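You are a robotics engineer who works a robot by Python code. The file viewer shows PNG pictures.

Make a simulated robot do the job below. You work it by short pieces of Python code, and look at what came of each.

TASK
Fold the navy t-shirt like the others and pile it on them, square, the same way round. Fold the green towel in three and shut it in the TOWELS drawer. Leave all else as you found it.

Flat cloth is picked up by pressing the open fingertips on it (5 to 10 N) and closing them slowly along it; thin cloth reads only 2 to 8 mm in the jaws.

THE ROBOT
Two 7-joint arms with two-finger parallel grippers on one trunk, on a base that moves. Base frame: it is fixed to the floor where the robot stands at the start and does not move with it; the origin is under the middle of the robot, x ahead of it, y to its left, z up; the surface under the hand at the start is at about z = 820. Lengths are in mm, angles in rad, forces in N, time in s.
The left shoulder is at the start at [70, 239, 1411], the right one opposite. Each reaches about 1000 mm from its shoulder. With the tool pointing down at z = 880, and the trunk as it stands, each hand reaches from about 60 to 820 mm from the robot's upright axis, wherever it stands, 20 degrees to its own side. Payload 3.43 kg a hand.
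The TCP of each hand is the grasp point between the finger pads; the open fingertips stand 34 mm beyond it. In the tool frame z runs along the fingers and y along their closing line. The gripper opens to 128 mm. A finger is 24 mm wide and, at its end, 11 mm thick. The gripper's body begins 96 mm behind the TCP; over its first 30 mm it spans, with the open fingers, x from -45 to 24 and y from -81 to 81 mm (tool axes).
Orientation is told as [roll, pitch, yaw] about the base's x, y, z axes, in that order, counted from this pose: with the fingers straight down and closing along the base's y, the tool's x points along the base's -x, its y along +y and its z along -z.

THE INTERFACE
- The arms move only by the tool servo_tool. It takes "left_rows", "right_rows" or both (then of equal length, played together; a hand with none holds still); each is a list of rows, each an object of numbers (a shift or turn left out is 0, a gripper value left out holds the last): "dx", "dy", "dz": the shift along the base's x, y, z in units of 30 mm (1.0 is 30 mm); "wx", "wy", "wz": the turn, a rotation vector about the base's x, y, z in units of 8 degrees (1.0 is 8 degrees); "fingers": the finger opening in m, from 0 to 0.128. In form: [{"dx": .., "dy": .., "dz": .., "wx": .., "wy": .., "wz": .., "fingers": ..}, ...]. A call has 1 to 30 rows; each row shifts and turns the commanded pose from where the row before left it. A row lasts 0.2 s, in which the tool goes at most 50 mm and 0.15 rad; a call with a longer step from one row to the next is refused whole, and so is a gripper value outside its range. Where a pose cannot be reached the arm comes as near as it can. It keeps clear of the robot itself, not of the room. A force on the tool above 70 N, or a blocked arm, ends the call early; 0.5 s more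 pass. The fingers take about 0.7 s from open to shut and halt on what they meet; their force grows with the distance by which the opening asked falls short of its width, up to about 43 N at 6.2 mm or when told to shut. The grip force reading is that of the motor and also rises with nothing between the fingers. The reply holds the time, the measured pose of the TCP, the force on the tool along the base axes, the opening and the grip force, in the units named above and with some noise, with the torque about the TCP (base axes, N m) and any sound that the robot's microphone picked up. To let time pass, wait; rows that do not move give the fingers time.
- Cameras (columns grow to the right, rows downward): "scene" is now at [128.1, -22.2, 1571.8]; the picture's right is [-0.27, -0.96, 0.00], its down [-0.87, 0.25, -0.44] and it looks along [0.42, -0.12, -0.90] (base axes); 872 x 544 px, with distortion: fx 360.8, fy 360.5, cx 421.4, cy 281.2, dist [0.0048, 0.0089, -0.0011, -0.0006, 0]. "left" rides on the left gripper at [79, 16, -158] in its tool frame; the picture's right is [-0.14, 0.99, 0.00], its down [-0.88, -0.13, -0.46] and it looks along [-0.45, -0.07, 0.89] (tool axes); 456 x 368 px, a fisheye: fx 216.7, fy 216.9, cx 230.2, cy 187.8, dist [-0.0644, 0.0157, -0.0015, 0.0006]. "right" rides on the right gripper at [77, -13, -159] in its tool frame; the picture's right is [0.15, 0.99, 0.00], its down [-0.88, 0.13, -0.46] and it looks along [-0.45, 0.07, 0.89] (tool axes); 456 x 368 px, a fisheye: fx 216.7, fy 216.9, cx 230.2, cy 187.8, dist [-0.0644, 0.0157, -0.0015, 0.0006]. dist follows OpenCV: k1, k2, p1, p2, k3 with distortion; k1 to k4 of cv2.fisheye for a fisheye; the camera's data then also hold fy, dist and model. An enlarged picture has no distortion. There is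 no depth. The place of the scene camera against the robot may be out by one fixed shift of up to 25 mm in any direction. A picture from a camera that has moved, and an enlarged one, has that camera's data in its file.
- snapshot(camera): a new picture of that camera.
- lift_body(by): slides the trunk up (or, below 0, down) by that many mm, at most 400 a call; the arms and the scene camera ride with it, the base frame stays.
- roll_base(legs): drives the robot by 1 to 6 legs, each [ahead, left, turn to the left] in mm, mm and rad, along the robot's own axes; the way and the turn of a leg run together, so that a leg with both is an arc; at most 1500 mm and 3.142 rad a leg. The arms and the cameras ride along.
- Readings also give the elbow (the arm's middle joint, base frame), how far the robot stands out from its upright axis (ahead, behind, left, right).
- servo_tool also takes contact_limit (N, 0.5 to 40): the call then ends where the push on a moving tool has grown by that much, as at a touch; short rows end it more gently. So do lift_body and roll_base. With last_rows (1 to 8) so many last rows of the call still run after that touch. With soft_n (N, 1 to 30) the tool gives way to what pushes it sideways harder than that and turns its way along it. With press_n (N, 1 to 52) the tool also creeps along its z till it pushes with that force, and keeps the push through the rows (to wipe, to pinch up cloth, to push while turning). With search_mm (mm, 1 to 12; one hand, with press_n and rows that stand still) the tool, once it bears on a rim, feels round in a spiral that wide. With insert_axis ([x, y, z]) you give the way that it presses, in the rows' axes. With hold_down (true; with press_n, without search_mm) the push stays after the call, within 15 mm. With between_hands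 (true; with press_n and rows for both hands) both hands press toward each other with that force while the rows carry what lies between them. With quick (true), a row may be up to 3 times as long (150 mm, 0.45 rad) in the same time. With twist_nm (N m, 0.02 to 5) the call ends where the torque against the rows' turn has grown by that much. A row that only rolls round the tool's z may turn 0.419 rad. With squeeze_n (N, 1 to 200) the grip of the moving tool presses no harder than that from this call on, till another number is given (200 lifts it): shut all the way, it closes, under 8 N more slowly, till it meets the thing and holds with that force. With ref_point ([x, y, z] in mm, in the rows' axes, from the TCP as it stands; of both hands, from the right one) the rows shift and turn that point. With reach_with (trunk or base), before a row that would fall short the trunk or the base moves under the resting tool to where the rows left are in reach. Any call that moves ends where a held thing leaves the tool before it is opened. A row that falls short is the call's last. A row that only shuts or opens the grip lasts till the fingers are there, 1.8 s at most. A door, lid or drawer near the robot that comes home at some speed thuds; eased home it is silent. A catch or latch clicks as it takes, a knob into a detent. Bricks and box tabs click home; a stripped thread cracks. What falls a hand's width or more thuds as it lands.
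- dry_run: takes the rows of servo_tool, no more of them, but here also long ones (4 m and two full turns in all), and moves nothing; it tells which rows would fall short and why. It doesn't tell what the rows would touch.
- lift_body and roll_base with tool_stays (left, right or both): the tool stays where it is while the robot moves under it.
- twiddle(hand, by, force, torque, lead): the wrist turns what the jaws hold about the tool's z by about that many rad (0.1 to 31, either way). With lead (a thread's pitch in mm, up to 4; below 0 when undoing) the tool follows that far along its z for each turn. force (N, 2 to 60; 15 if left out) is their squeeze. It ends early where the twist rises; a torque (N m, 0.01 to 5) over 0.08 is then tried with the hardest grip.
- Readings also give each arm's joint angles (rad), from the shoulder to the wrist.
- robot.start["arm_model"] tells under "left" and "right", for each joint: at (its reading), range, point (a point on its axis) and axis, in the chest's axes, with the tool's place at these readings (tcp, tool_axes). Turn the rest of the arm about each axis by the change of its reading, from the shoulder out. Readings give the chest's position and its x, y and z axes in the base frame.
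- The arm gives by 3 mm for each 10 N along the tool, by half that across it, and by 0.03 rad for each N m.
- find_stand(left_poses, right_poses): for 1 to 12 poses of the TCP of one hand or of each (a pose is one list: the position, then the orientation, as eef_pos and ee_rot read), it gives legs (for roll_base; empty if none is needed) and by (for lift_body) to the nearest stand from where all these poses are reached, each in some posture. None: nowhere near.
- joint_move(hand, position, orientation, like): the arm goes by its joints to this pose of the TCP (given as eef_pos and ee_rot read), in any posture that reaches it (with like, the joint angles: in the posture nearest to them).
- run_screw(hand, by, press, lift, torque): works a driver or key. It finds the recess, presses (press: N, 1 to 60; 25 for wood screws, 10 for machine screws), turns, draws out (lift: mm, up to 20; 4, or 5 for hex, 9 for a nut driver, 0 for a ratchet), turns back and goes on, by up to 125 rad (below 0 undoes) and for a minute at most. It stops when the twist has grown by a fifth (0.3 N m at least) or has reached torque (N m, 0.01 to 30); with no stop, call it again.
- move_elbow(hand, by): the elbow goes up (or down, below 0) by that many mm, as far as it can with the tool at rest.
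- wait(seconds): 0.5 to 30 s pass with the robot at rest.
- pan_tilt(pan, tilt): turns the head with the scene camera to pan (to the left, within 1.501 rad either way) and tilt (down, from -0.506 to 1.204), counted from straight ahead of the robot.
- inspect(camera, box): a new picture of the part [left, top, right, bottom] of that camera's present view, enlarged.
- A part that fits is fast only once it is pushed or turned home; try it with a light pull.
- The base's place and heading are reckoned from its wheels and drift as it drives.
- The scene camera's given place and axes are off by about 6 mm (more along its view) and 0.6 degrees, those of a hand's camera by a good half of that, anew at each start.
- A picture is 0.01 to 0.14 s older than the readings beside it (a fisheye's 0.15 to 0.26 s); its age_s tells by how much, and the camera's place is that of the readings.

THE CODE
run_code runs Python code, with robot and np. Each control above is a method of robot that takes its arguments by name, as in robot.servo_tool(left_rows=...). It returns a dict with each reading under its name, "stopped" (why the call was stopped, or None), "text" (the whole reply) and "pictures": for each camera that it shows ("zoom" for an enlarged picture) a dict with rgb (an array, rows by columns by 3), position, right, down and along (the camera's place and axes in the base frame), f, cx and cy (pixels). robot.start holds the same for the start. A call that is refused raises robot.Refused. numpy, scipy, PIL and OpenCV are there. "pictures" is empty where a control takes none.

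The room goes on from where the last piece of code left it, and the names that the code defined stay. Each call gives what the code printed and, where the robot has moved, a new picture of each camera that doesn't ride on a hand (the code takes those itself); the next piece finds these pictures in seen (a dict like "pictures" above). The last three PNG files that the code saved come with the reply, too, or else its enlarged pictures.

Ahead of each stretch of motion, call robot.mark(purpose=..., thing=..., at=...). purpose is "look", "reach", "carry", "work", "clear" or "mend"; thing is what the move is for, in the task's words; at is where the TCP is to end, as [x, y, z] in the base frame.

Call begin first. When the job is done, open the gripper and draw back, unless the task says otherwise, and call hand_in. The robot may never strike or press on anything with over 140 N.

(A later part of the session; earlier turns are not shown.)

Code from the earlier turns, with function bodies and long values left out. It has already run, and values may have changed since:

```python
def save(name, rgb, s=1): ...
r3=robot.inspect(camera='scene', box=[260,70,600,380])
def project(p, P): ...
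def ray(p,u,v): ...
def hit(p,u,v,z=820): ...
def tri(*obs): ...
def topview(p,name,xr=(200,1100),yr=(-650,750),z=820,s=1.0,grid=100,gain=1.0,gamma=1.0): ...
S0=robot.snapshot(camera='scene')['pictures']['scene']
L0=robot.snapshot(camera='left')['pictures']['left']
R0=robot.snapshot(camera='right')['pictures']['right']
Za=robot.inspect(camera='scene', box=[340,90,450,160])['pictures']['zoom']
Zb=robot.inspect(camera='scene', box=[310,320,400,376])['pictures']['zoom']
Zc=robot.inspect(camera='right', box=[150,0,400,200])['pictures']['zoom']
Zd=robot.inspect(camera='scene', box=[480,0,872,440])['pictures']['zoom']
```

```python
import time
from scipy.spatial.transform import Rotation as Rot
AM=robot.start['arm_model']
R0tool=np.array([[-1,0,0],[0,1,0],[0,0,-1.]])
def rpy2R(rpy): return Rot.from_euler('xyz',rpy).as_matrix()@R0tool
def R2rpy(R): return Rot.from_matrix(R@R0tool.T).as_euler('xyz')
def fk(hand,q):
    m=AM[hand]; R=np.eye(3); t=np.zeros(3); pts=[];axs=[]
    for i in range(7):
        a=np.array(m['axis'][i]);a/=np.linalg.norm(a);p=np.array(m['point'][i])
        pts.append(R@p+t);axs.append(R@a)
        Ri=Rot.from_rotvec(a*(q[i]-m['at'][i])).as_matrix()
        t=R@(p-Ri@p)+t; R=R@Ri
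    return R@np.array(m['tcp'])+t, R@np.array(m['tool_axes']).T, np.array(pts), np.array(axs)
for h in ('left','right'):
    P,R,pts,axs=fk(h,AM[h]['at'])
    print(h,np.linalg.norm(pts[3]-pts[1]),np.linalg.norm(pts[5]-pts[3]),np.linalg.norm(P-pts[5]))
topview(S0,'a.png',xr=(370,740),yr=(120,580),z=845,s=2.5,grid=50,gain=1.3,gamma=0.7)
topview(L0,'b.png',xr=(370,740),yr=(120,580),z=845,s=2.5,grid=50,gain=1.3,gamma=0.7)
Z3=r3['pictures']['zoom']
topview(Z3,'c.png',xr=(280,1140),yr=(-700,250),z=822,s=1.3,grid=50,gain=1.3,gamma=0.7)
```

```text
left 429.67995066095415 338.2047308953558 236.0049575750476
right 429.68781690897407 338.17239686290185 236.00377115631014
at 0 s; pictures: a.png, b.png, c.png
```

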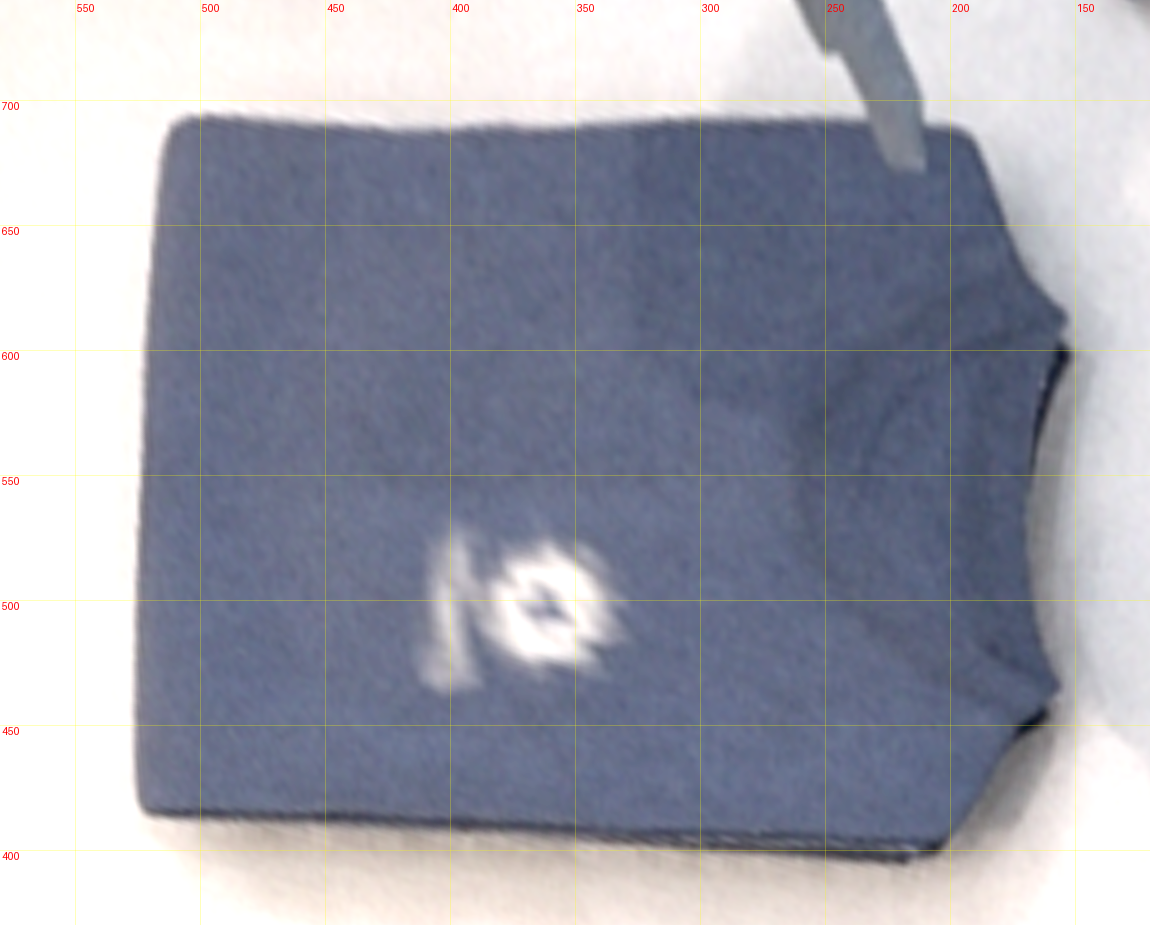

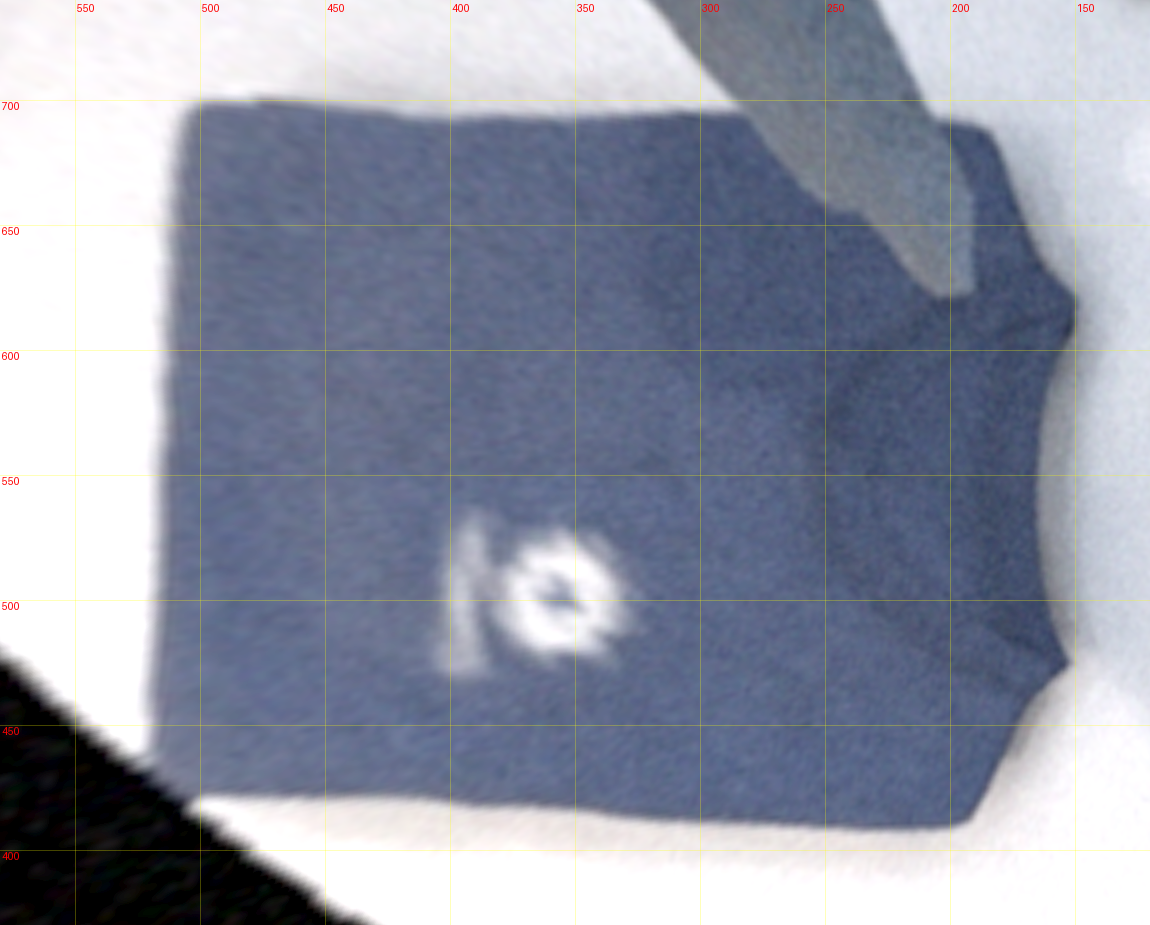

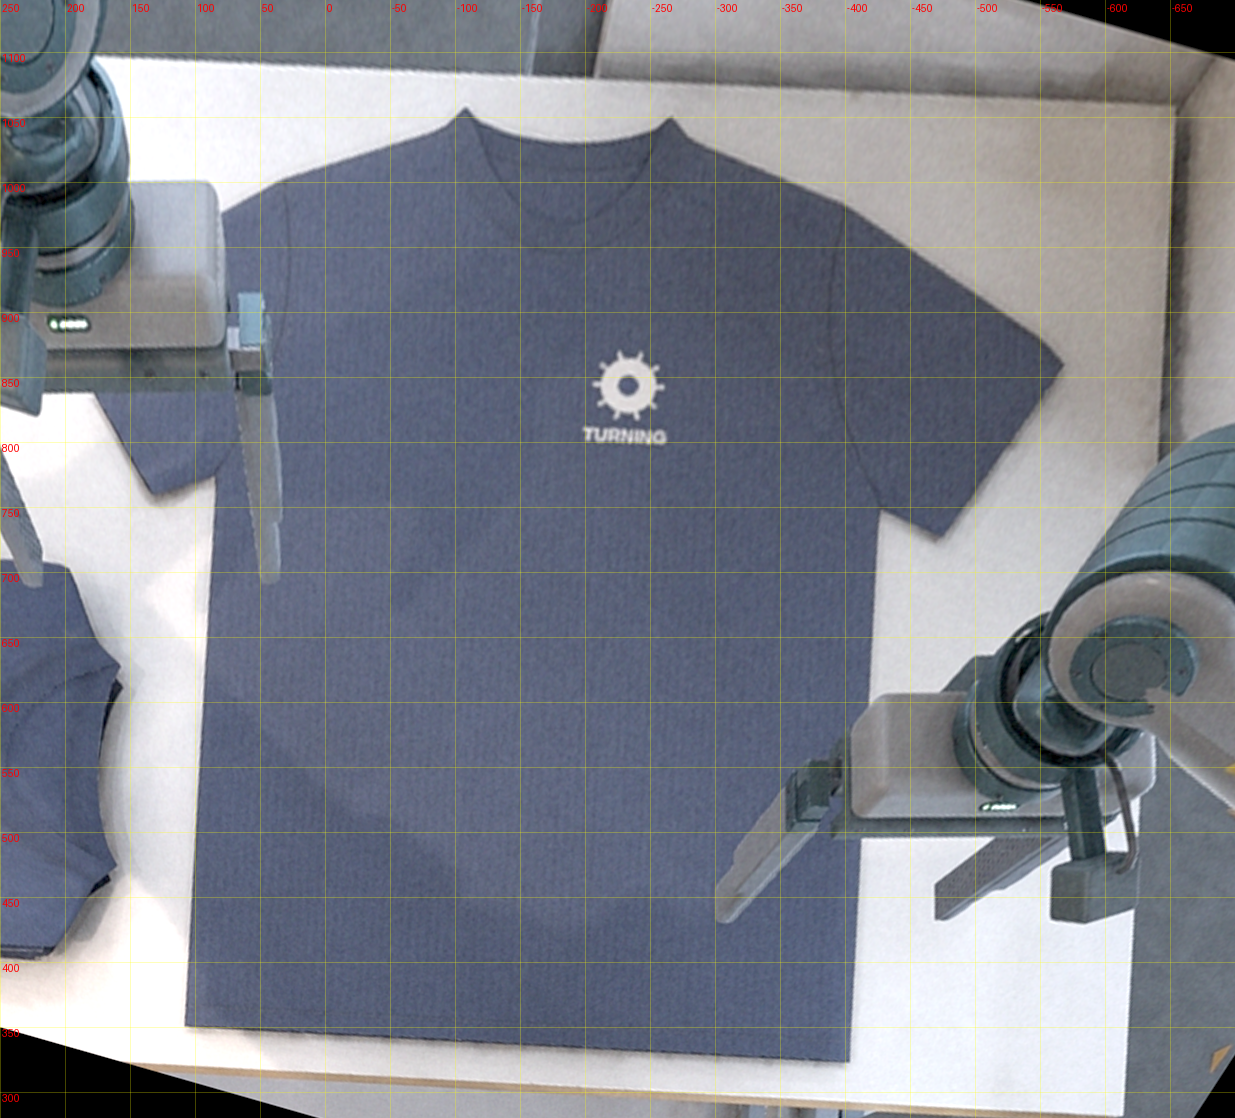

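```python
from scipy.interpolate import PchipInterpolator, CubicSpline
ST=dict(robot.start)
def upd(r):
    global ST
    for k,v in r.items():
        if k not in('pictures','text'): ST[k]=v
    return r
def pos(h): return np.array(ST[h+'_eef_pos'],float)
def rot(h): return rpy2R(ST[h+'_ee_rot'])
def ori(yaw,tx=0,ty=0):   # degrees; tilt is a rotation vector in the base frame, after the yaw
    return Rot.from_rotvec(np.radians([tx,ty,0])).as_matrix()@Rot.from_euler('z',yaw,degrees=True).as_matrix()@R0tool
def unori(R,near=0):
    z=R[:,2]; ax=np.cross([0,0,-1.],z); s=np.linalg.norm(ax); an=np.arctan2(s,-z[2])
    tv=ax/s*an if s>1e-9 else np.zeros(3)
    Y=Rot.from_rotvec(-tv).as_matrix()@R@R0tool.T
    yaw=np.degrees(np.arctan2(Y[1,0],Y[0,0])); yaw+=360*np.round((near-yaw)/360)
    return yaw,np.degrees(tv[0]),np.degrees(tv[1])
YAW={'left':0.,'right':0.}
FING={'left':0.128,'right':0.128}
def cur(h):
    y,tx,ty=unori(rot(h),YAW[h]); return np.r_[pos(h),y,tx,ty,FING[h]*1000]
def fill(h,wps,start=None):
    W=[cur(h) if start is None else np.array(start,float)]
    for w in wps:
        w=list(w)+[None]*(7-len(w)); W.append(np.array([W[-1][i] if w[i] is None else w[i] for i in range(7)],float))
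    return np.array(W)
def sample(Ws,v=40,w=7,ramp=3,n=None,smooth=True):
    # Ws: dict hand -> waypoints [x,y,z,yaw,tx,ty,fingers mm]; v mm a row, w degrees a row
    K=len(next(iter(Ws.values())))
    seg=np.zeros(K-1)
    for W in Ws.values():
        d=np.diff(W,axis=0)
        seg=np.maximum(seg,np.maximum(np.linalg.norm(d[:,:3],axis=1)/v,np.linalg.norm(d[:,3:6],axis=1)/w))
    seg=np.maximum(seg,0.05); T=np.r_[0,np.cumsum(seg)]
    F={h:(PchipInterpolator(T,W) if smooth else (lambda t,W=W:np.stack([np.interp(t,T,W[:,i]) for i in range(7)],-1))) for h,W in Ws.items()}
    tt=np.linspace(0,T[-1],600); ds=np.zeros(599)
    for f in F.values():
        d=np.diff(f(tt),axis=0); ds=np.maximum(ds,np.maximum(np.linalg.norm(d[:,:3],axis=1)/v,np.linalg.norm(d[:,3:6],axis=1)/w))
    S=np.r_[0,np.cumsum(ds+1e-9)]
    if n is None: n=int(np.ceil(S[-1]+ramp))
    n=max(n,1)
    k=np.arange(n); wt=np.minimum(1,np.minimum(k+1,n-k)/(ramp+1)); s=np.r_[0,np.cumsum(wt)]/wt.sum()*S[-1]
    t=np.interp(s,S,tt)
    return {h:f(t) for h,f in F.items()}
def torows(Q):
    rows=[]
    for a,b in zip(Q[:-1],Q[1:]):
        d=(b[:3]-a[:3])/30; wv=np.degrees(Rot.from_matrix(ori(*b[3:6])@ori(*a[3:6]).T).as_rotvec())/8
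        rows.append(dict(dx=float(d[0]),dy=float(d[1]),dz=float(d[2]),wx=float(wv[0]),wy=float(wv[1]),wz=float(wv[2]),fingers=float(np.clip(b[6]/1000,0,0.128))))
    return rows
def brief():
    for h in('left','right'):
        c=cur(h); print(h,c[:6],'grip',ST[h+'_grip_width'],ST[h+'_grasp_force'],'F',ST[h+'_ft_force'],'elbow',ST[h+'_elbow'],'q',ST[h+'_joint angles'])
    print('t',ST['clock'],'base',ST['robot x, y, heading'],'out',ST['stands out'],'chest z',ST['chest position'][2],'stopped',ST['stopped'])
def plan(L=None,R=None,**kw):
    Ws={}
    if L: Ws['left']=fill('left',L)
    if R: Ws['right']=fill('right',R)
    return sample(Ws,**kw)
def play(Q,quiet=False,**kw):
    n=len(next(iter(Q.values())))-1; parts=int(np.ceil(n/30)); idx=np.linspace(0,n,parts+1).round().astype(int)
    for a,b in zip(idx[:-1],idx[1:]):
        r=upd(robot.servo_tool(**{h+'_rows':torows(q[a:b+1]) for h,q in Q.items()},**kw))
        for h,q in Q.items():
            YAW[h]=unori(rot(h),q[b][3])[0]; FING[h]=q[b][6]/1000
        if r['stopped']: print('STOPPED',r['stopped']); break
    extra=[l for l in r['text'].split('\n') if l.split(':')[0] not in r]
    if extra: print(extra)
    if not quiet: brief()
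    return r
def go(L=None,R=None,v=40,w=7,ramp=3,n=None,smooth=True,quiet=False,**kw):
    return play(plan(L,R,v=v,w=w,ramp=ramp,n=n,smooth=smooth),quiet=quiet,**kw)
def rel(wp,stand,dz=0):
    # a waypoint as seen from another stand, put into the present one
    bx,by,bh=ST['robot x, y, heading']; a=bh-np.radians(stand[2]); M=np.array([[np.cos(a),-np.sin(a)],[np.sin(a),np.cos(a)]])
    w=np.array(wp,float).copy(); w[:2]=M@(w[:2]-stand[:2])+[bx,by]; w[2]-=dz; w[3]+=np.degrees(a); w[4:6]=M@w[4:6]; return list(w)
def dry(L=None,R=None):
    kw={}
    if L: kw['left_rows']=torows(fill('left',L))
    if R: kw['right_rows']=torows(fill('right',R))
    r=robot.dry_run(**kw); print(r['text']); return r
A=np.array([270,0,-45.])
gl=[994,-323,856,-3,0,0,60]; gr=[361,-290,856,-183,0,0,60]
up=lambda w,d:[w[0],w[1],w[2]+d]+list(w[3:])
print(rel(gl,A),rel(gr,A))
Ml=[904,-6,1420,42,0,0,0]; Mr=[456,-454,1420,-138,0,0,0]
def tilt(deg,dirdeg): # fingers lean toward dirdeg
    a=np.radians(dirdeg); return [deg*np.sin(a),-deg*np.cos(a)]
Ml[4:6]=tilt(60,-45); Mr[4:6]=tilt(60,-45)
print(ori(*Ml[3:6])[:,2]*100)
dry([rel(up(gl,100),A),rel(gl,A),rel(Ml,A)],[rel(up(gr,100),A),rel(gr,A),rel(Mr,A)])
```

```text
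[np.float64(744.0239795039436), np.float64(287.3093368043955), np.float64(856.0), np.float64(41.94270422048692), np.float64(0.0), np.float64(0.0), np.float64(60.0)] [np.float64(272.66683470224024), np.float64(-136.48358673773492), np.float64(856.0), np.float64(-138.05729577951308), np.float64(0.0), np.float64(0.0), np.float64(60.0)]
[ 61.2 -61.2 -50. ]
left hand would fall short: row 3 (row 3: joint 4 at its end (1 is at the shoulder); short by 35.0 mm and 0.07 rad; the last pose is in reach with the trunk moved by -50.0 mm; with reach_with the robot looks for a place from which the rows are in reach)
right hand would fall short: row 3 (row 3: joint 4 at its end (1 is at the shoulder); short by 485.0 mm and 1.047 rad; the last pose is in reach with the trunk moved by -150.0 mm; with reach_with the robot looks for a place from which the rows are in reach)
at 0 s; pictures: scene
```

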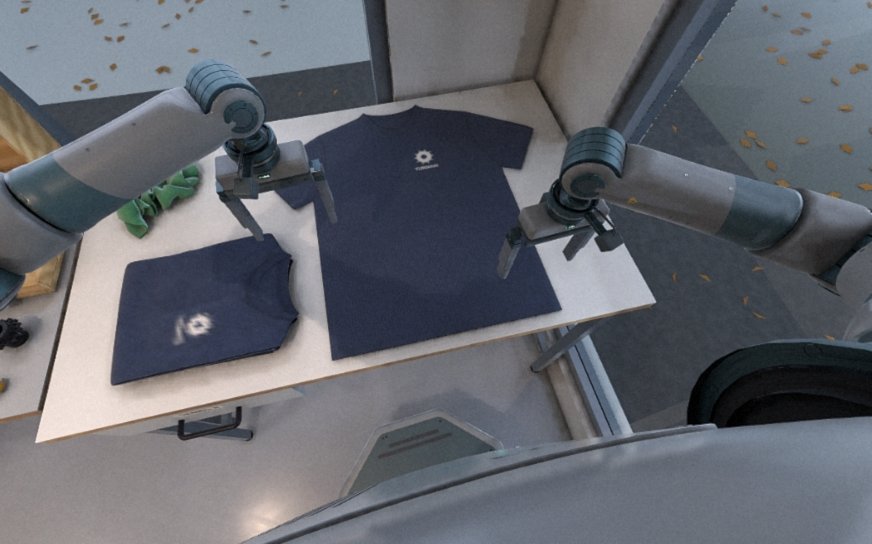

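```python
B=np.array([20,100,0.])
def hold(c,ang,z,tl,D=634):
    # the held line: middle c, direction ang (hem to shoulder), fingers leaning to its right side
    u=np.array([np.cos(np.radians(ang)),np.sin(np.radians(ang))]); t=tilt(tl,ang-90)
    l=np.array(c)+u*D/2; r_=np.array(c)-u*D/2
    return [l[0],l[1],z,ang,t[0],t[1],0],[r_[0],r_[1],z,ang-180,t[0],t[1],0]
def chain(items):
    Ls=[];Rs=[]
    for (l,r_),s in items: Ls.append(rel(l,s)); Rs.append(rel(r_,s))
    return Ls,Rs
for tl in (10,20,30):
    M=hold((690,-230),55,1400,tl)
    items=[((up(gl,100),up(gr,100)),A),((gl,gr),A),(hold((685,-300),5,1000,0),A),(hold((700,-280),25,1200,tl/2),A),(M,A),(M,(A+B)/2),(M,B),
           (hold((800,-230),75,1400,50),B),(hold((875,-232),82,1380,60),B),(hold((640,-235),87,1100,55),B),(hold((382,-235),87,850,45),B)]
    print(tl,np.array(M)); dry(*chain(items))
```

```text
10 [[ 871.8   29.7 1400.    55.    -5.7   -8.2    0. ]
 [ 508.2 -489.7 1400.  -125.    -5.7   -8.2    0. ]]
left hand would fall short: row 7, 8 (row 7: the arm is stretched; short by 90.0 mm and 0.105 rad; another posture of the arm reaches the last pose; with reach_with the robot looks for a place from which the rows are in reach)
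right hand would fall short: row 3, 4, 5, 11 (row 3: joint 4 at its end (1 is at the shoulder); short by 14.0 mm and 0.017 rad; another posture of the arm reaches the last pose; with reach_with the robot looks for a place from which the rows are in reach)
20 [[ 871.8   29.7 1400.    55.   -11.5  -16.4    0. ]
 [ 508.2 -489.7 1400.  -125.   -11.5  -16.4    0. ]]
left hand would fall short: row 7 (row 7: the arm is stretched; short by 31.0 mm and 0.035 rad; another posture of the arm reaches the last pose; with reach_with the robot looks for a place from which the rows are in reach)
right hand would fall short: row 3, 4, 5, 11 (row 3: joint 4 at its end (1 is at the shoulder); short by 14.0 mm and 0.017 rad; another posture of the arm reaches the last pose; with reach_with the robot looks for a place from which the rows are in reach)
30 [[ 871.8   29.7 1400.    55.   -17.2  -24.6    0. ]
 [ 508.2 -489.7 1400.  -125.   -17.2  -24.6    0. ]]
right hand would fall short: row 3, 4, 5, 6, 11 (row 3: joint 4 at its end (1 is at the shoulder); short by 14.0 mm and 0.017 rad; another posture of the arm reaches the last pose; with reach_with the robot looks for a place from which the rows are in reach)
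at 0 s; pictures: scene
```

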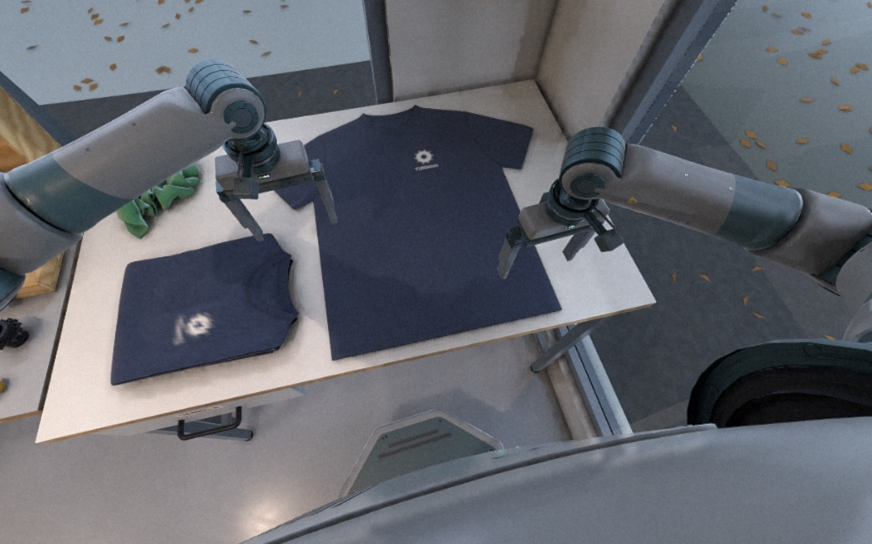

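```python
from scipy.optimize import least_squares
def chestT(stand,cz=1410.6):
    Rz=Rot.from_euler('z',stand[2],degrees=True).as_matrix(); return Rz,np.array([stand[0],stand[1],cz])+Rz@np.array([6,-4,0])*0
def ik(hand,w,stand,q0,cz=1410.6,wp=0.02):
    Rz,t=chestT(stand,cz); P=Rz.T@(np.array(w[:3])-t); Rt=Rz.T@ori(*w[3:6])
    rg=np.array(AM[hand]['range']); lo=rg[:,0]+0.05; hi=rg[:,1]-0.05; mid=(lo+hi)/2; hw=(hi-lo)/2
    q0=np.clip(q0,lo+1e-3,hi-1e-3)
    def f(q):
        p,R,_,_=fk(hand,q)
        return np.r_[(p-P)/10,Rot.from_matrix(R@Rt.T).as_rotvec()*30,wp*(q-q0)*3,wp*6*((q-mid)/hw)**4]
    s=least_squares(f,q0,bounds=(lo,hi),max_nfev=60); p,R,pts,_=fk(hand,s.x)
    return s.x,np.linalg.norm(p-P),Rz@pts[3]+t,np.linalg.norm(pts[5]-pts[1])
def simpath(hand,seq,q=None,nsub=4,cz=1410.6):
    q=np.array(ST[hand+'_joint angles']) if q is None else q
    b=ST['robot x, y, heading']; prev=(cur(hand),np.array([b[0],b[1],np.degrees(b[2])]))
    for w,s in seq:
        w=np.array(w,float); e=0; ymin=1e9
        for k in range(1,nsub+1):
            q,err,el,d=ik(hand,prev[0]+(w-prev[0])*k/nsub,prev[1]+(s-prev[1])*k/nsub,q,cz); e=max(e,err); ymin=min(ymin,el[1])
        print(hand[0],w[:6].round(),'err %.0f d %.0f'%(e,d),'q',np.array2string(q,precision=2),'elb',el.round())
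        prev=(w,s)
    return q
M=hold((690,-230),55,1400,25)
items=[((up(gl,100),up(gr,100)),A),((gl,gr),A),(hold((685,-300),5,1000,0),A),(hold((700,-280),25,1200,10),A),(M,A),(M,(A+B)/2),(M,B),
           (hold((800,-230),75,1400,50),B),(hold((875,-232),82,1380,60),B),(hold((640,-235),87,1100,55),B),(hold((382,-235),87,850,45),B)]
for i,h in enumerate(('left','right')): simpath(h,[(p[i],s) for p,s in items])
Ls,Rs=chain(items)
dry(None,Rs[:2]+Rs[4:5]); dry(None,Rs[:1]+Rs[6:])
```

```text
l [ 994. -323.  956.   -3.    0.    0.] err 0 d 711 q [ 1.24  0.48 -1.54  0.95  1.4  -1.31  1.23] elb [ 870.  -23. 1285.]
l [ 994. -323.  856.   -3.    0.    0.] err 0 d 748 q [ 1.09  0.33 -1.43  0.63  1.31 -1.2   1.05] elb [ 825.  -61. 1223.]
l [1001. -272. 1000.    5.   -0.    0.] err 0 d 673 q [ 1.28  0.64 -1.53  1.19  1.41 -1.36  1.43] elb [ 895.   40. 1310.]
l [ 987. -146. 1200.   25.   -9.   -4.] err 0 d 538 q [ 1.63  1.09 -1.6   1.78  1.55 -1.43  1.91] elb [ 904.  223. 1424.]
l [ 872.   30. 1400.   55.  -14.  -20.] err 0 d 368 q [ 2.2   1.48 -1.5   2.34  1.73 -1.81  2.6 ] elb [ 826.  383. 1455.]
l [ 872.   30. 1400.   55.  -14.  -20.] err 0 d 557 q [ 2.01  0.8  -1.68  1.71  1.63 -1.41  2.27] elb [ 676.  398. 1546.]
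l [ 872.   30. 1400.   55.  -14.  -20.] err 5 d 768 q [ 1.84 -0.26 -1.44  0.18  1.63 -1.39  1.41] elb [ 476.  201. 1523.]
l [ 882.   76. 1400.   75.  -13.  -48.] err 0 d 674 q [ 1.66  0.17 -1.31  1.18  0.95 -1.21  2.35] elb [ 510.  381. 1457.]
l [ 919.   82. 1380.   82.   -8.  -59.] err 0 d 678 q [ 1.4   0.06 -0.94  1.16  0.41 -1.25  2.3 ] elb [ 511.  339. 1357.]
l [ 657.   82. 1100.   87.   -3.  -55.] err 0 d 486 q [ 0.47 -0.01 -0.76  1.96 -0.3  -1.57  2.23] elb [ 300.  314. 1040.]
l [399.  82. 850.  87.  -2. -45.] err 0 d 489 q [-0.28  0.02 -0.8   1.95 -0.71 -1.14  2.34] elb [-10. 325. 992.]
r [ 361. -290.  956. -183.    0.    0.] err 9 d 328 q [ 0.97  0.63 -1.81  2.46 -2.32  1.6   1.16] elb [ 198. -584. 1198.]
r [ 361. -290.  856. -183.    0.    0.] err 0 d 391 q [ 0.82  0.63 -1.89  2.27 -2.52  1.45  1.07] elb [ 170. -561. 1158.]
r [ 369. -328. 1000. -175.   -0.    0.] err 16 d 328 q [ 1.15  0.69 -1.81  2.46 -2.13  1.52  0.96] elb [ 197. -614. 1262.]
r [ 413. -414. 1200. -155.   -9.   -4.] err 29 d 328 q [ 1.85  0.74 -1.82  2.46 -1.59  1.46  0.49] elb [ 191. -633. 1499.]
r [ 508. -490. 1400. -125.  -14.  -20.] err 6 d 408 q [ 2.18  0.8  -1.68  2.22 -1.45  1.44 -0.32] elb [ 135. -604. 1593.]
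r [ 508. -490. 1400. -125.  -14.  -20.] err 0 d 442 q [ 2.22  1.09 -1.78  2.11 -1.53  1.59 -0.37] elb [ 143. -603. 1543.]
r [ 508. -490. 1400. -125.  -14.  -20.] err 0 d 494 q [ 2.22  1.45 -1.7   1.93 -1.71  1.81 -0.56] elb [ 154. -560. 1459.]
r [ 718. -536. 1400. -105.  -13.  -48.] err 0 d 594 q [ 1.81  1.3  -1.51  1.56 -1.95  1.12 -1.01] elb [ 225. -542. 1449.]
r [ 831. -546. 1380.  -98.   -8.  -59.] err 0 d 668 q [ 1.63  1.13 -1.42  1.21 -1.89  0.76 -1.26] elb [ 297. -511. 1431.]
r [ 623. -552. 1100.  -93.   -3.  -55.] err 0 d 559 q [ 0.79  1.53 -1.25  1.7  -2.51  0.26 -0.61] elb [ 128. -565. 1384.]
r [ 365. -552.  850.  -93.   -2.  -45.] err 63 d 551 q [ 1.54  1.71 -2.52  1.73 -2.81  0.04 -0.4 ] elb [  43. -565. 1387.]
right hand would fall short: row 3 (row 3: joint 4 at its end (1 is at the shoulder); short by 432.0 mm and 0.785 rad; another posture of the arm reaches the last pose; with reach_with the robot looks for a place from which the rows are in reach)
right hand would fall short: row 2, 3, 4, 6 (row 2: joint 4 at its end (1 is at the shoulder); short by 657.0 mm and 0.489 rad; another posture of the arm reaches the last pose; with reach_with the robot looks for a place from which the rows are in reach)
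at 0 s; pictures: scene
```

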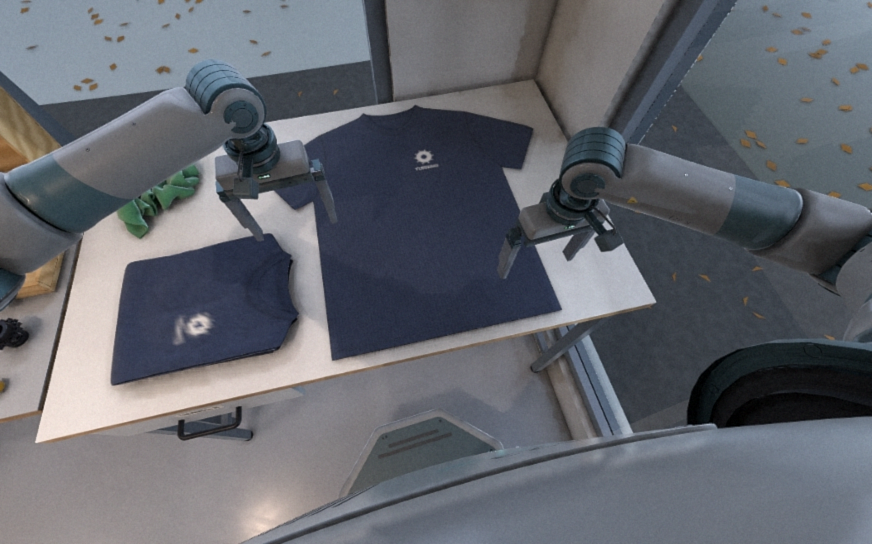

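```python
A=np.array([248,72,-58.]); B=np.array([35,100,-12.])
M=hold((690,-230),55,1400,25)
items=[((up(gl,100),up(gr,100)),A),((gl,gr),A),(hold((685,-300),4,1000,0),A),(hold((700,-275),26,1200,10),A),(M,A),(M,(A+B)/2),(M,B),
           (hold((860,-240),72,1390,55),B),(hold((780,-235),86,1240,50),B),(hold((580,-235),87,1040,42),B),(hold((382,-235),87,850,35),B)]
for i,h in enumerate(('left','right')): simpath(h,[(p[i],s) for p,s in items])
Ls,Rs=chain(items)
dry(Ls,Rs)
```

```text
l [ 994. -323.  956.   -3.    0.    0.] err 0 d 724 q [ 1.22  0.63 -1.49  0.86  1.44 -1.29  1.19] elb [ 861.  -28. 1288.]
l [ 994. -323.  856.   -3.    0.    0.] err 0 d 760 q [ 1.08  0.44 -1.36  0.46  1.37 -1.17  0.97] elb [ 806.  -77. 1228.]
l [1001. -278. 1000.    4.   -0.    0.] err 0 d 688 q [ 1.25  0.79 -1.47  1.1   1.43 -1.36  1.39] elb [ 889.   32. 1312.]
l [ 985. -136. 1200.   26.   -9.   -4.] err 0 d 539 q [ 1.58  1.3  -1.53  1.77  1.52 -1.46  1.94] elb [ 907.  233. 1414.]
l [ 872.   30. 1400.   55.  -14.  -20.] err 0 d 370 q [ 1.77  1.6  -1.01  2.34  1.7  -1.93  2.67] elb [ 856.  363. 1430.]
l [ 872.   30. 1400.   55.  -14.  -20.] err 0 d 525 q [ 2.07  1.02 -1.69  1.82  1.58 -1.5   2.37] elb [ 715.  405. 1527.]
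l [ 872.   30. 1400.   55.  -14.  -20.] err 0 d 713 q [ 1.86  0.28 -1.59  0.94  1.64 -1.37  1.85] elb [ 560.  322. 1534.]
l [ 958.   61. 1390.   72.  -17.  -52.] err 0 d 667 q [ 1.56  0.4  -1.22  1.22  0.83 -1.14  2.29] elb [ 575.  374. 1421.]
l [ 802.   81. 1240.   86.   -3.  -50.] err 0 d 526 q [ 0.96  0.29 -0.72  1.82  0.2  -1.77  2.4 ] elb [ 517.  346. 1192.]
l [ 597.   82. 1040.   87.   -2.  -42.] err 0 d 420 q [ 0.18 -0.06 -0.48  2.18 -0.39 -1.74  2.03] elb [245. 260. 997.]
l [399.  82. 850.  87.  -2. -35.] err 0 d 450 q [-0.34  0.01 -0.65  2.08 -0.61 -1.34  2.3 ] elb [ 31. 330. 998.]
r [ 361. -290.  956. -183.    0.    0.] err 0 d 399 q [ 1.12  0.53 -1.79  2.24 -2.15  1.48  0.82] elb [ 102. -502. 1239.]
r [ 361. -290.  856. -183.    0.    0.] err 0 d 462 q [ 0.98  0.51 -1.85  2.04 -2.31  1.35  0.74] elb [  95. -476. 1187.]
r [ 369. -322. 1000. -176.   -0.    0.] err 0 d 399 q [ 1.3   0.55 -1.83  2.25 -2.    1.41  0.68] elb [ 106. -524. 1303.]
r [ 415. -414. 1200. -154.   -9.   -4.] err 0 d 415 q [ 1.8   0.57 -1.79  2.19 -1.64  1.4   0.16] elb [ 102. -531. 1493.]
r [ 508. -490. 1400. -125.  -14.  -20.] err 0 d 515 q [ 2.05  0.55 -1.66  1.86 -1.48  1.35 -0.63] elb [  97. -501. 1586.]
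r [ 508. -490. 1400. -125.  -14.  -20.] err 0 d 508 q [ 2.1   0.83 -1.75  1.88 -1.54  1.45 -0.53] elb [ 111. -544. 1566.]
r [ 508. -490. 1400. -125.  -14.  -20.] err 0 d 515 q [ 2.18  1.18 -1.79  1.86 -1.63  1.62 -0.53] elb [ 127. -556. 1516.]
r [ 762. -541. 1390. -108.  -17.  -52.] err 0 d 637 q [ 1.76  0.94 -1.57  1.37 -2.04  0.94 -0.89] elb [ 248. -523. 1465.]
r [ 758. -551. 1240.  -94.   -3.  -50.] err 0 d 658 q [ 1.47  0.98 -1.46  1.26 -1.8   0.72 -1.35] elb [ 239. -531. 1390.]
r [ 563. -552. 1040.  -93.   -2.  -42.] err 0 d 568 q [ 0.99  1.29 -1.38  1.66 -2.07  0.52 -1.13] elb [  91. -567. 1336.]
r [ 365. -552.  850.  -93.   -2.  -35.] err 0 d 572 q [-0.16  1.25 -0.56  1.65 -2.3   0.33 -1.2 ] elb [ -31. -540. 1258.]
every row is in reach
at 0 s; pictures: scene
```

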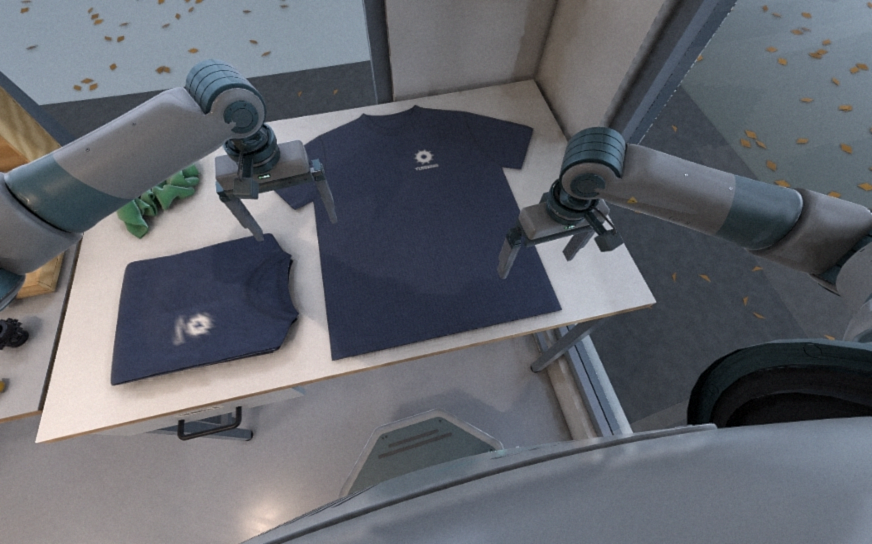

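```python
def leg_to(stand):
    bx,by,bh=ST['robot x, y, heading']; th=np.radians(stand[2])-bh
    d=np.array(stand[:2],float)-[bx,by]; d=np.array([[np.cos(bh),np.sin(bh)],[-np.sin(bh),np.cos(bh)]])@d
    V=np.eye(2) if abs(th)<1e-4 else np.array([[np.sin(th),-(1-np.cos(th))],[1-np.cos(th),np.sin(th)]])/th
    a=np.linalg.solve(V,d); return [float(a[0]),float(a[1]),float(th)]
def drive(stand,**kw):
    h0=ST['robot x, y, heading'][2]; leg=leg_to(stand); print('leg',leg)
    r=upd(robot.roll_base(legs=[leg],**kw)); dh=np.degrees(ST['robot x, y, heading'][2]-h0)
    for h in YAW:
        stays=kw.get('tool_stays') in (h,'both')
        YAW[h]=unori(rot(h),YAW[h]+(0 if stays else dh))[0]
    extra=[l for l in r['text'].split('\n') if l.split(':')[0] not in r]
    if extra: print(extra)
    brief(); return r
def snap(c='scene'): return robot.snapshot(camera=c)['pictures'][c]
def zoom(box,c='scene'): return robot.inspect(camera=c,box=[int(b) for b in box])['pictures']['zoom']
def bright(name,p,s=1): save(name,np.clip(p['rgb']/255.*1.3,0,1)**0.7*255,s)
A=np.array([250,62,-58.])
robot.mark(purpose='reach',thing='navy t-shirt',at=[994,-323,856])
t0=time.time()
drive(A)
upd(robot.pan_tilt(pan=0.6,tilt=1.117)); print(time.time()-t0)
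S1=snap(); topview(S1,'top.png',gain=1.2,gamma=0.8,xr=(200,1200))
```

```text
leg [195.96421749045032, 177.40212954385552, -1.0112909661567113]
left [ 633.4 -398.3 1012.7  -59.3    0.1   -0.1] grip 128.0 0.1 F [-0.4, -0.4, -0.1] elbow [807.0, -106.0, 1232.0] q [1.086, 0.452, -1.3, 1.703, 1.143, -1.665, 1.169]
right [ 175.8 -460.6  957.9  -59.2    0.2   -0. ] grip 128.0 0.0 F [0.7, 0.3, -0.4] elbow [-159.0, -402.0, 1181.0] q [0.379, 0.981, -0.764, 2.22, -2.185, 1.669, -2.194]
t 3.1 base [249.3, 52.4, -1.035] out [640.0, 300.0, 470.0, 670.0] chest z 1410.6 stopped None
2.9804043769836426
at 5 s; pictures: scene, top.png
```

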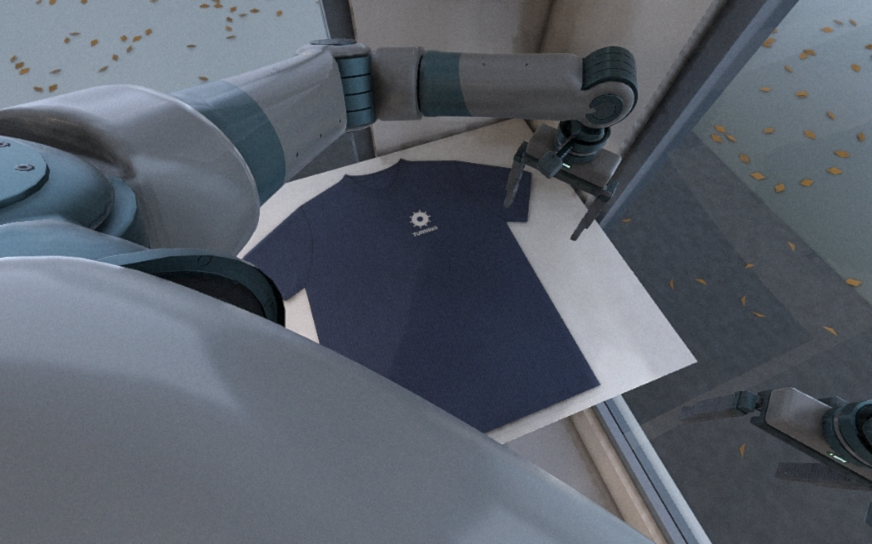

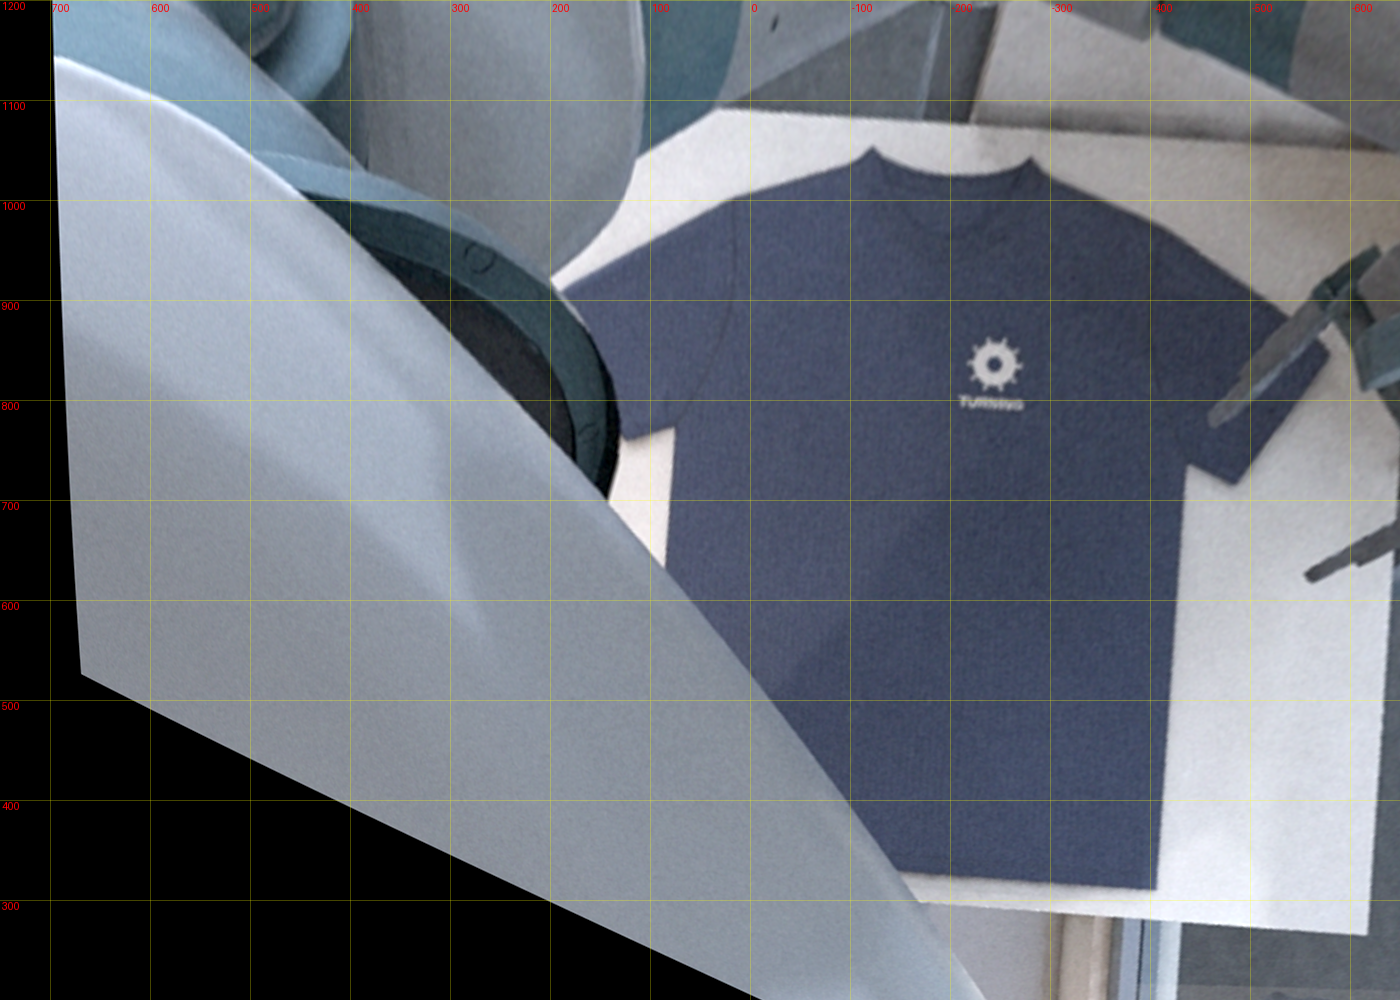

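```python
L1=snap('left');R1=snap('right')
bright('r.png',R1,2)
topview(L1,'a.png',xr=(250,1150),yr=(-750,250),z=822,gain=1.2,gamma=0.8,grid=50)
topview(R1,'b.png',xr=(-200,800),yr=(-1200,-200),z=0,gain=1.2,gamma=0.8,grid=100)
print(R1['position'],S1['position'])
```

```text
[ 125.2 -403.7 1115.6] [ 342.3  -23.6 1571.9]
at 5 s; pictures: r.png, a.png, b.png
```

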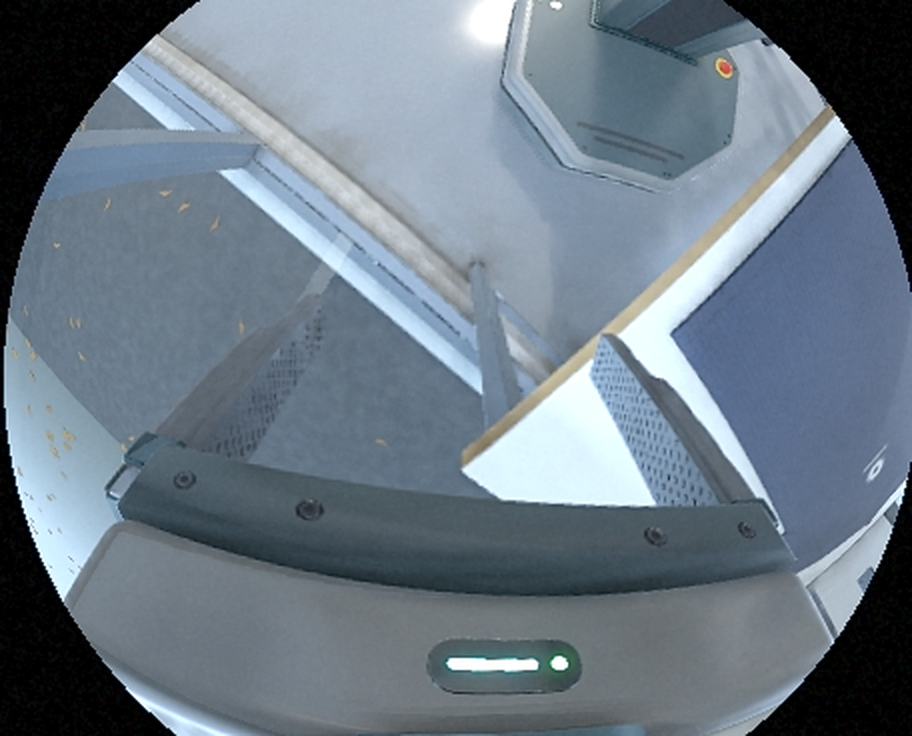

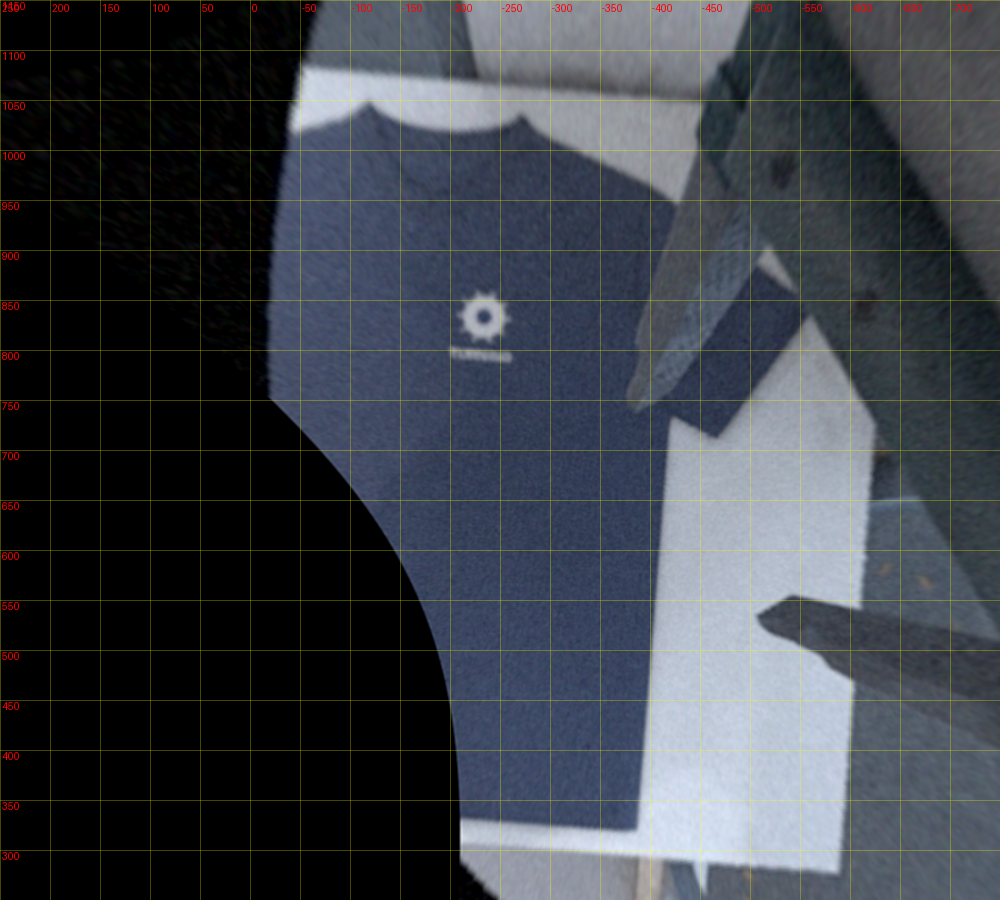

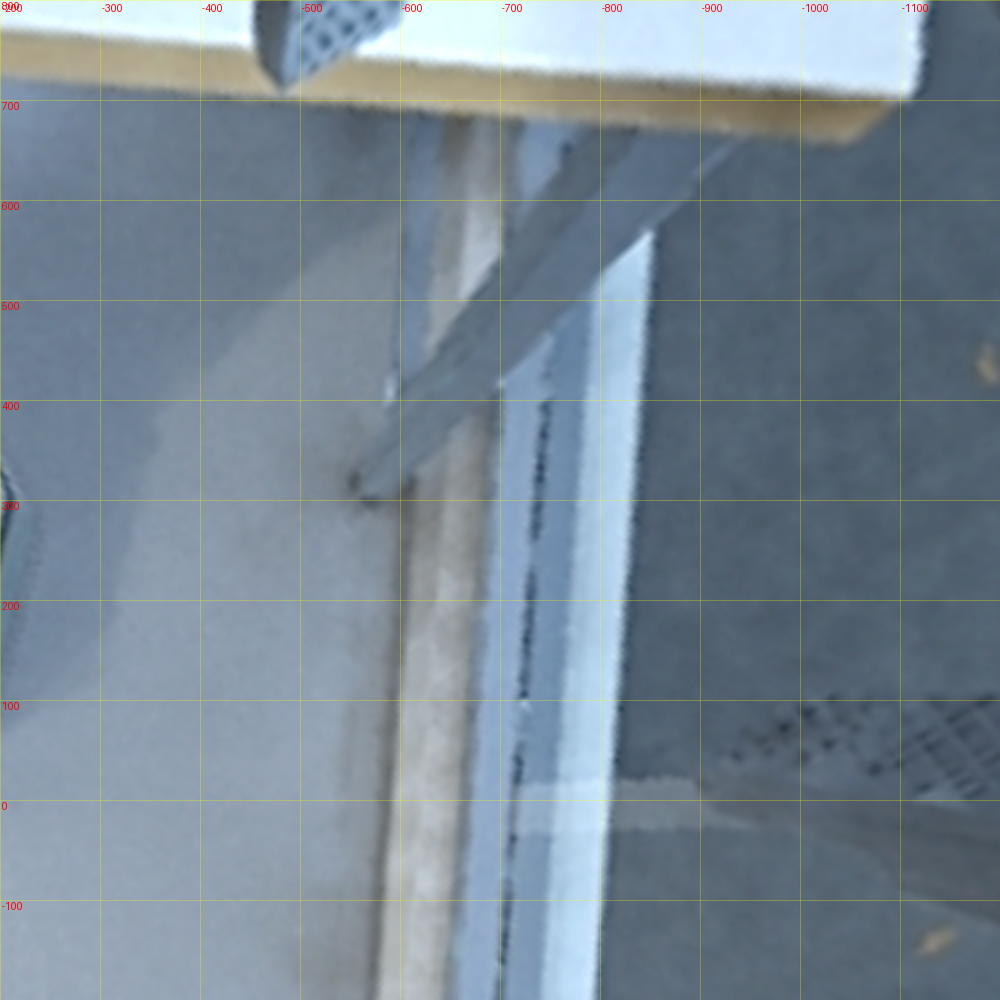

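```python
gl=[972,-330,856,-4.4,0,0,60]; gr=[354,-276,856,-184.4,0,0,60]
r=dry([up(gl,50),gl],[up(gr,50),gr])
if 'every row' in r['text']:
    go([[900,-345,975,-15,0,0,75],up(gl,50)],[[320,-310,950,-160,0,0,75],up(gr,50)],v=40,w=8)
    L2=snap('left');R2=snap('right')
    topview(L2,'a.png',xr=(780,1100),yr=(-560,-60),z=822,s=2,gain=1.2,gamma=0.7,grid=50)
    topview(R2,'b.png',xr=(250,570),yr=(-500,0),z=822,s=2,gain=1.2,gamma=0.7,grid=50)
```

```text
every row is in reach
left [ 971.9 -328.9  906.8   -4.5   -0.3   -0.1] grip 59.5 0.1 F [-3.1, -1.2, -1.8] elbow [851.0, -18.0, 1225.0] q [0.981, 0.665, -1.121, 0.991, 1.155, -1.365, 1.216]
right [ 353.9 -274.1  907.7 -184.2    0.     0.2] grip 60.5 0.1 F [1.4, -1.3, 0.5] elbow [54.0, -426.0, 1103.0] q [0.661, 0.489, -1.428, 2.215, -2.403, 1.768, 0.616]
t 9.8 base [249.3, 52.4, -1.035] out [770.0, 300.0, 560.0, 480.0] chest z 1410.4 stopped None
at 10 s; pictures: scene, a.png, b.png
```

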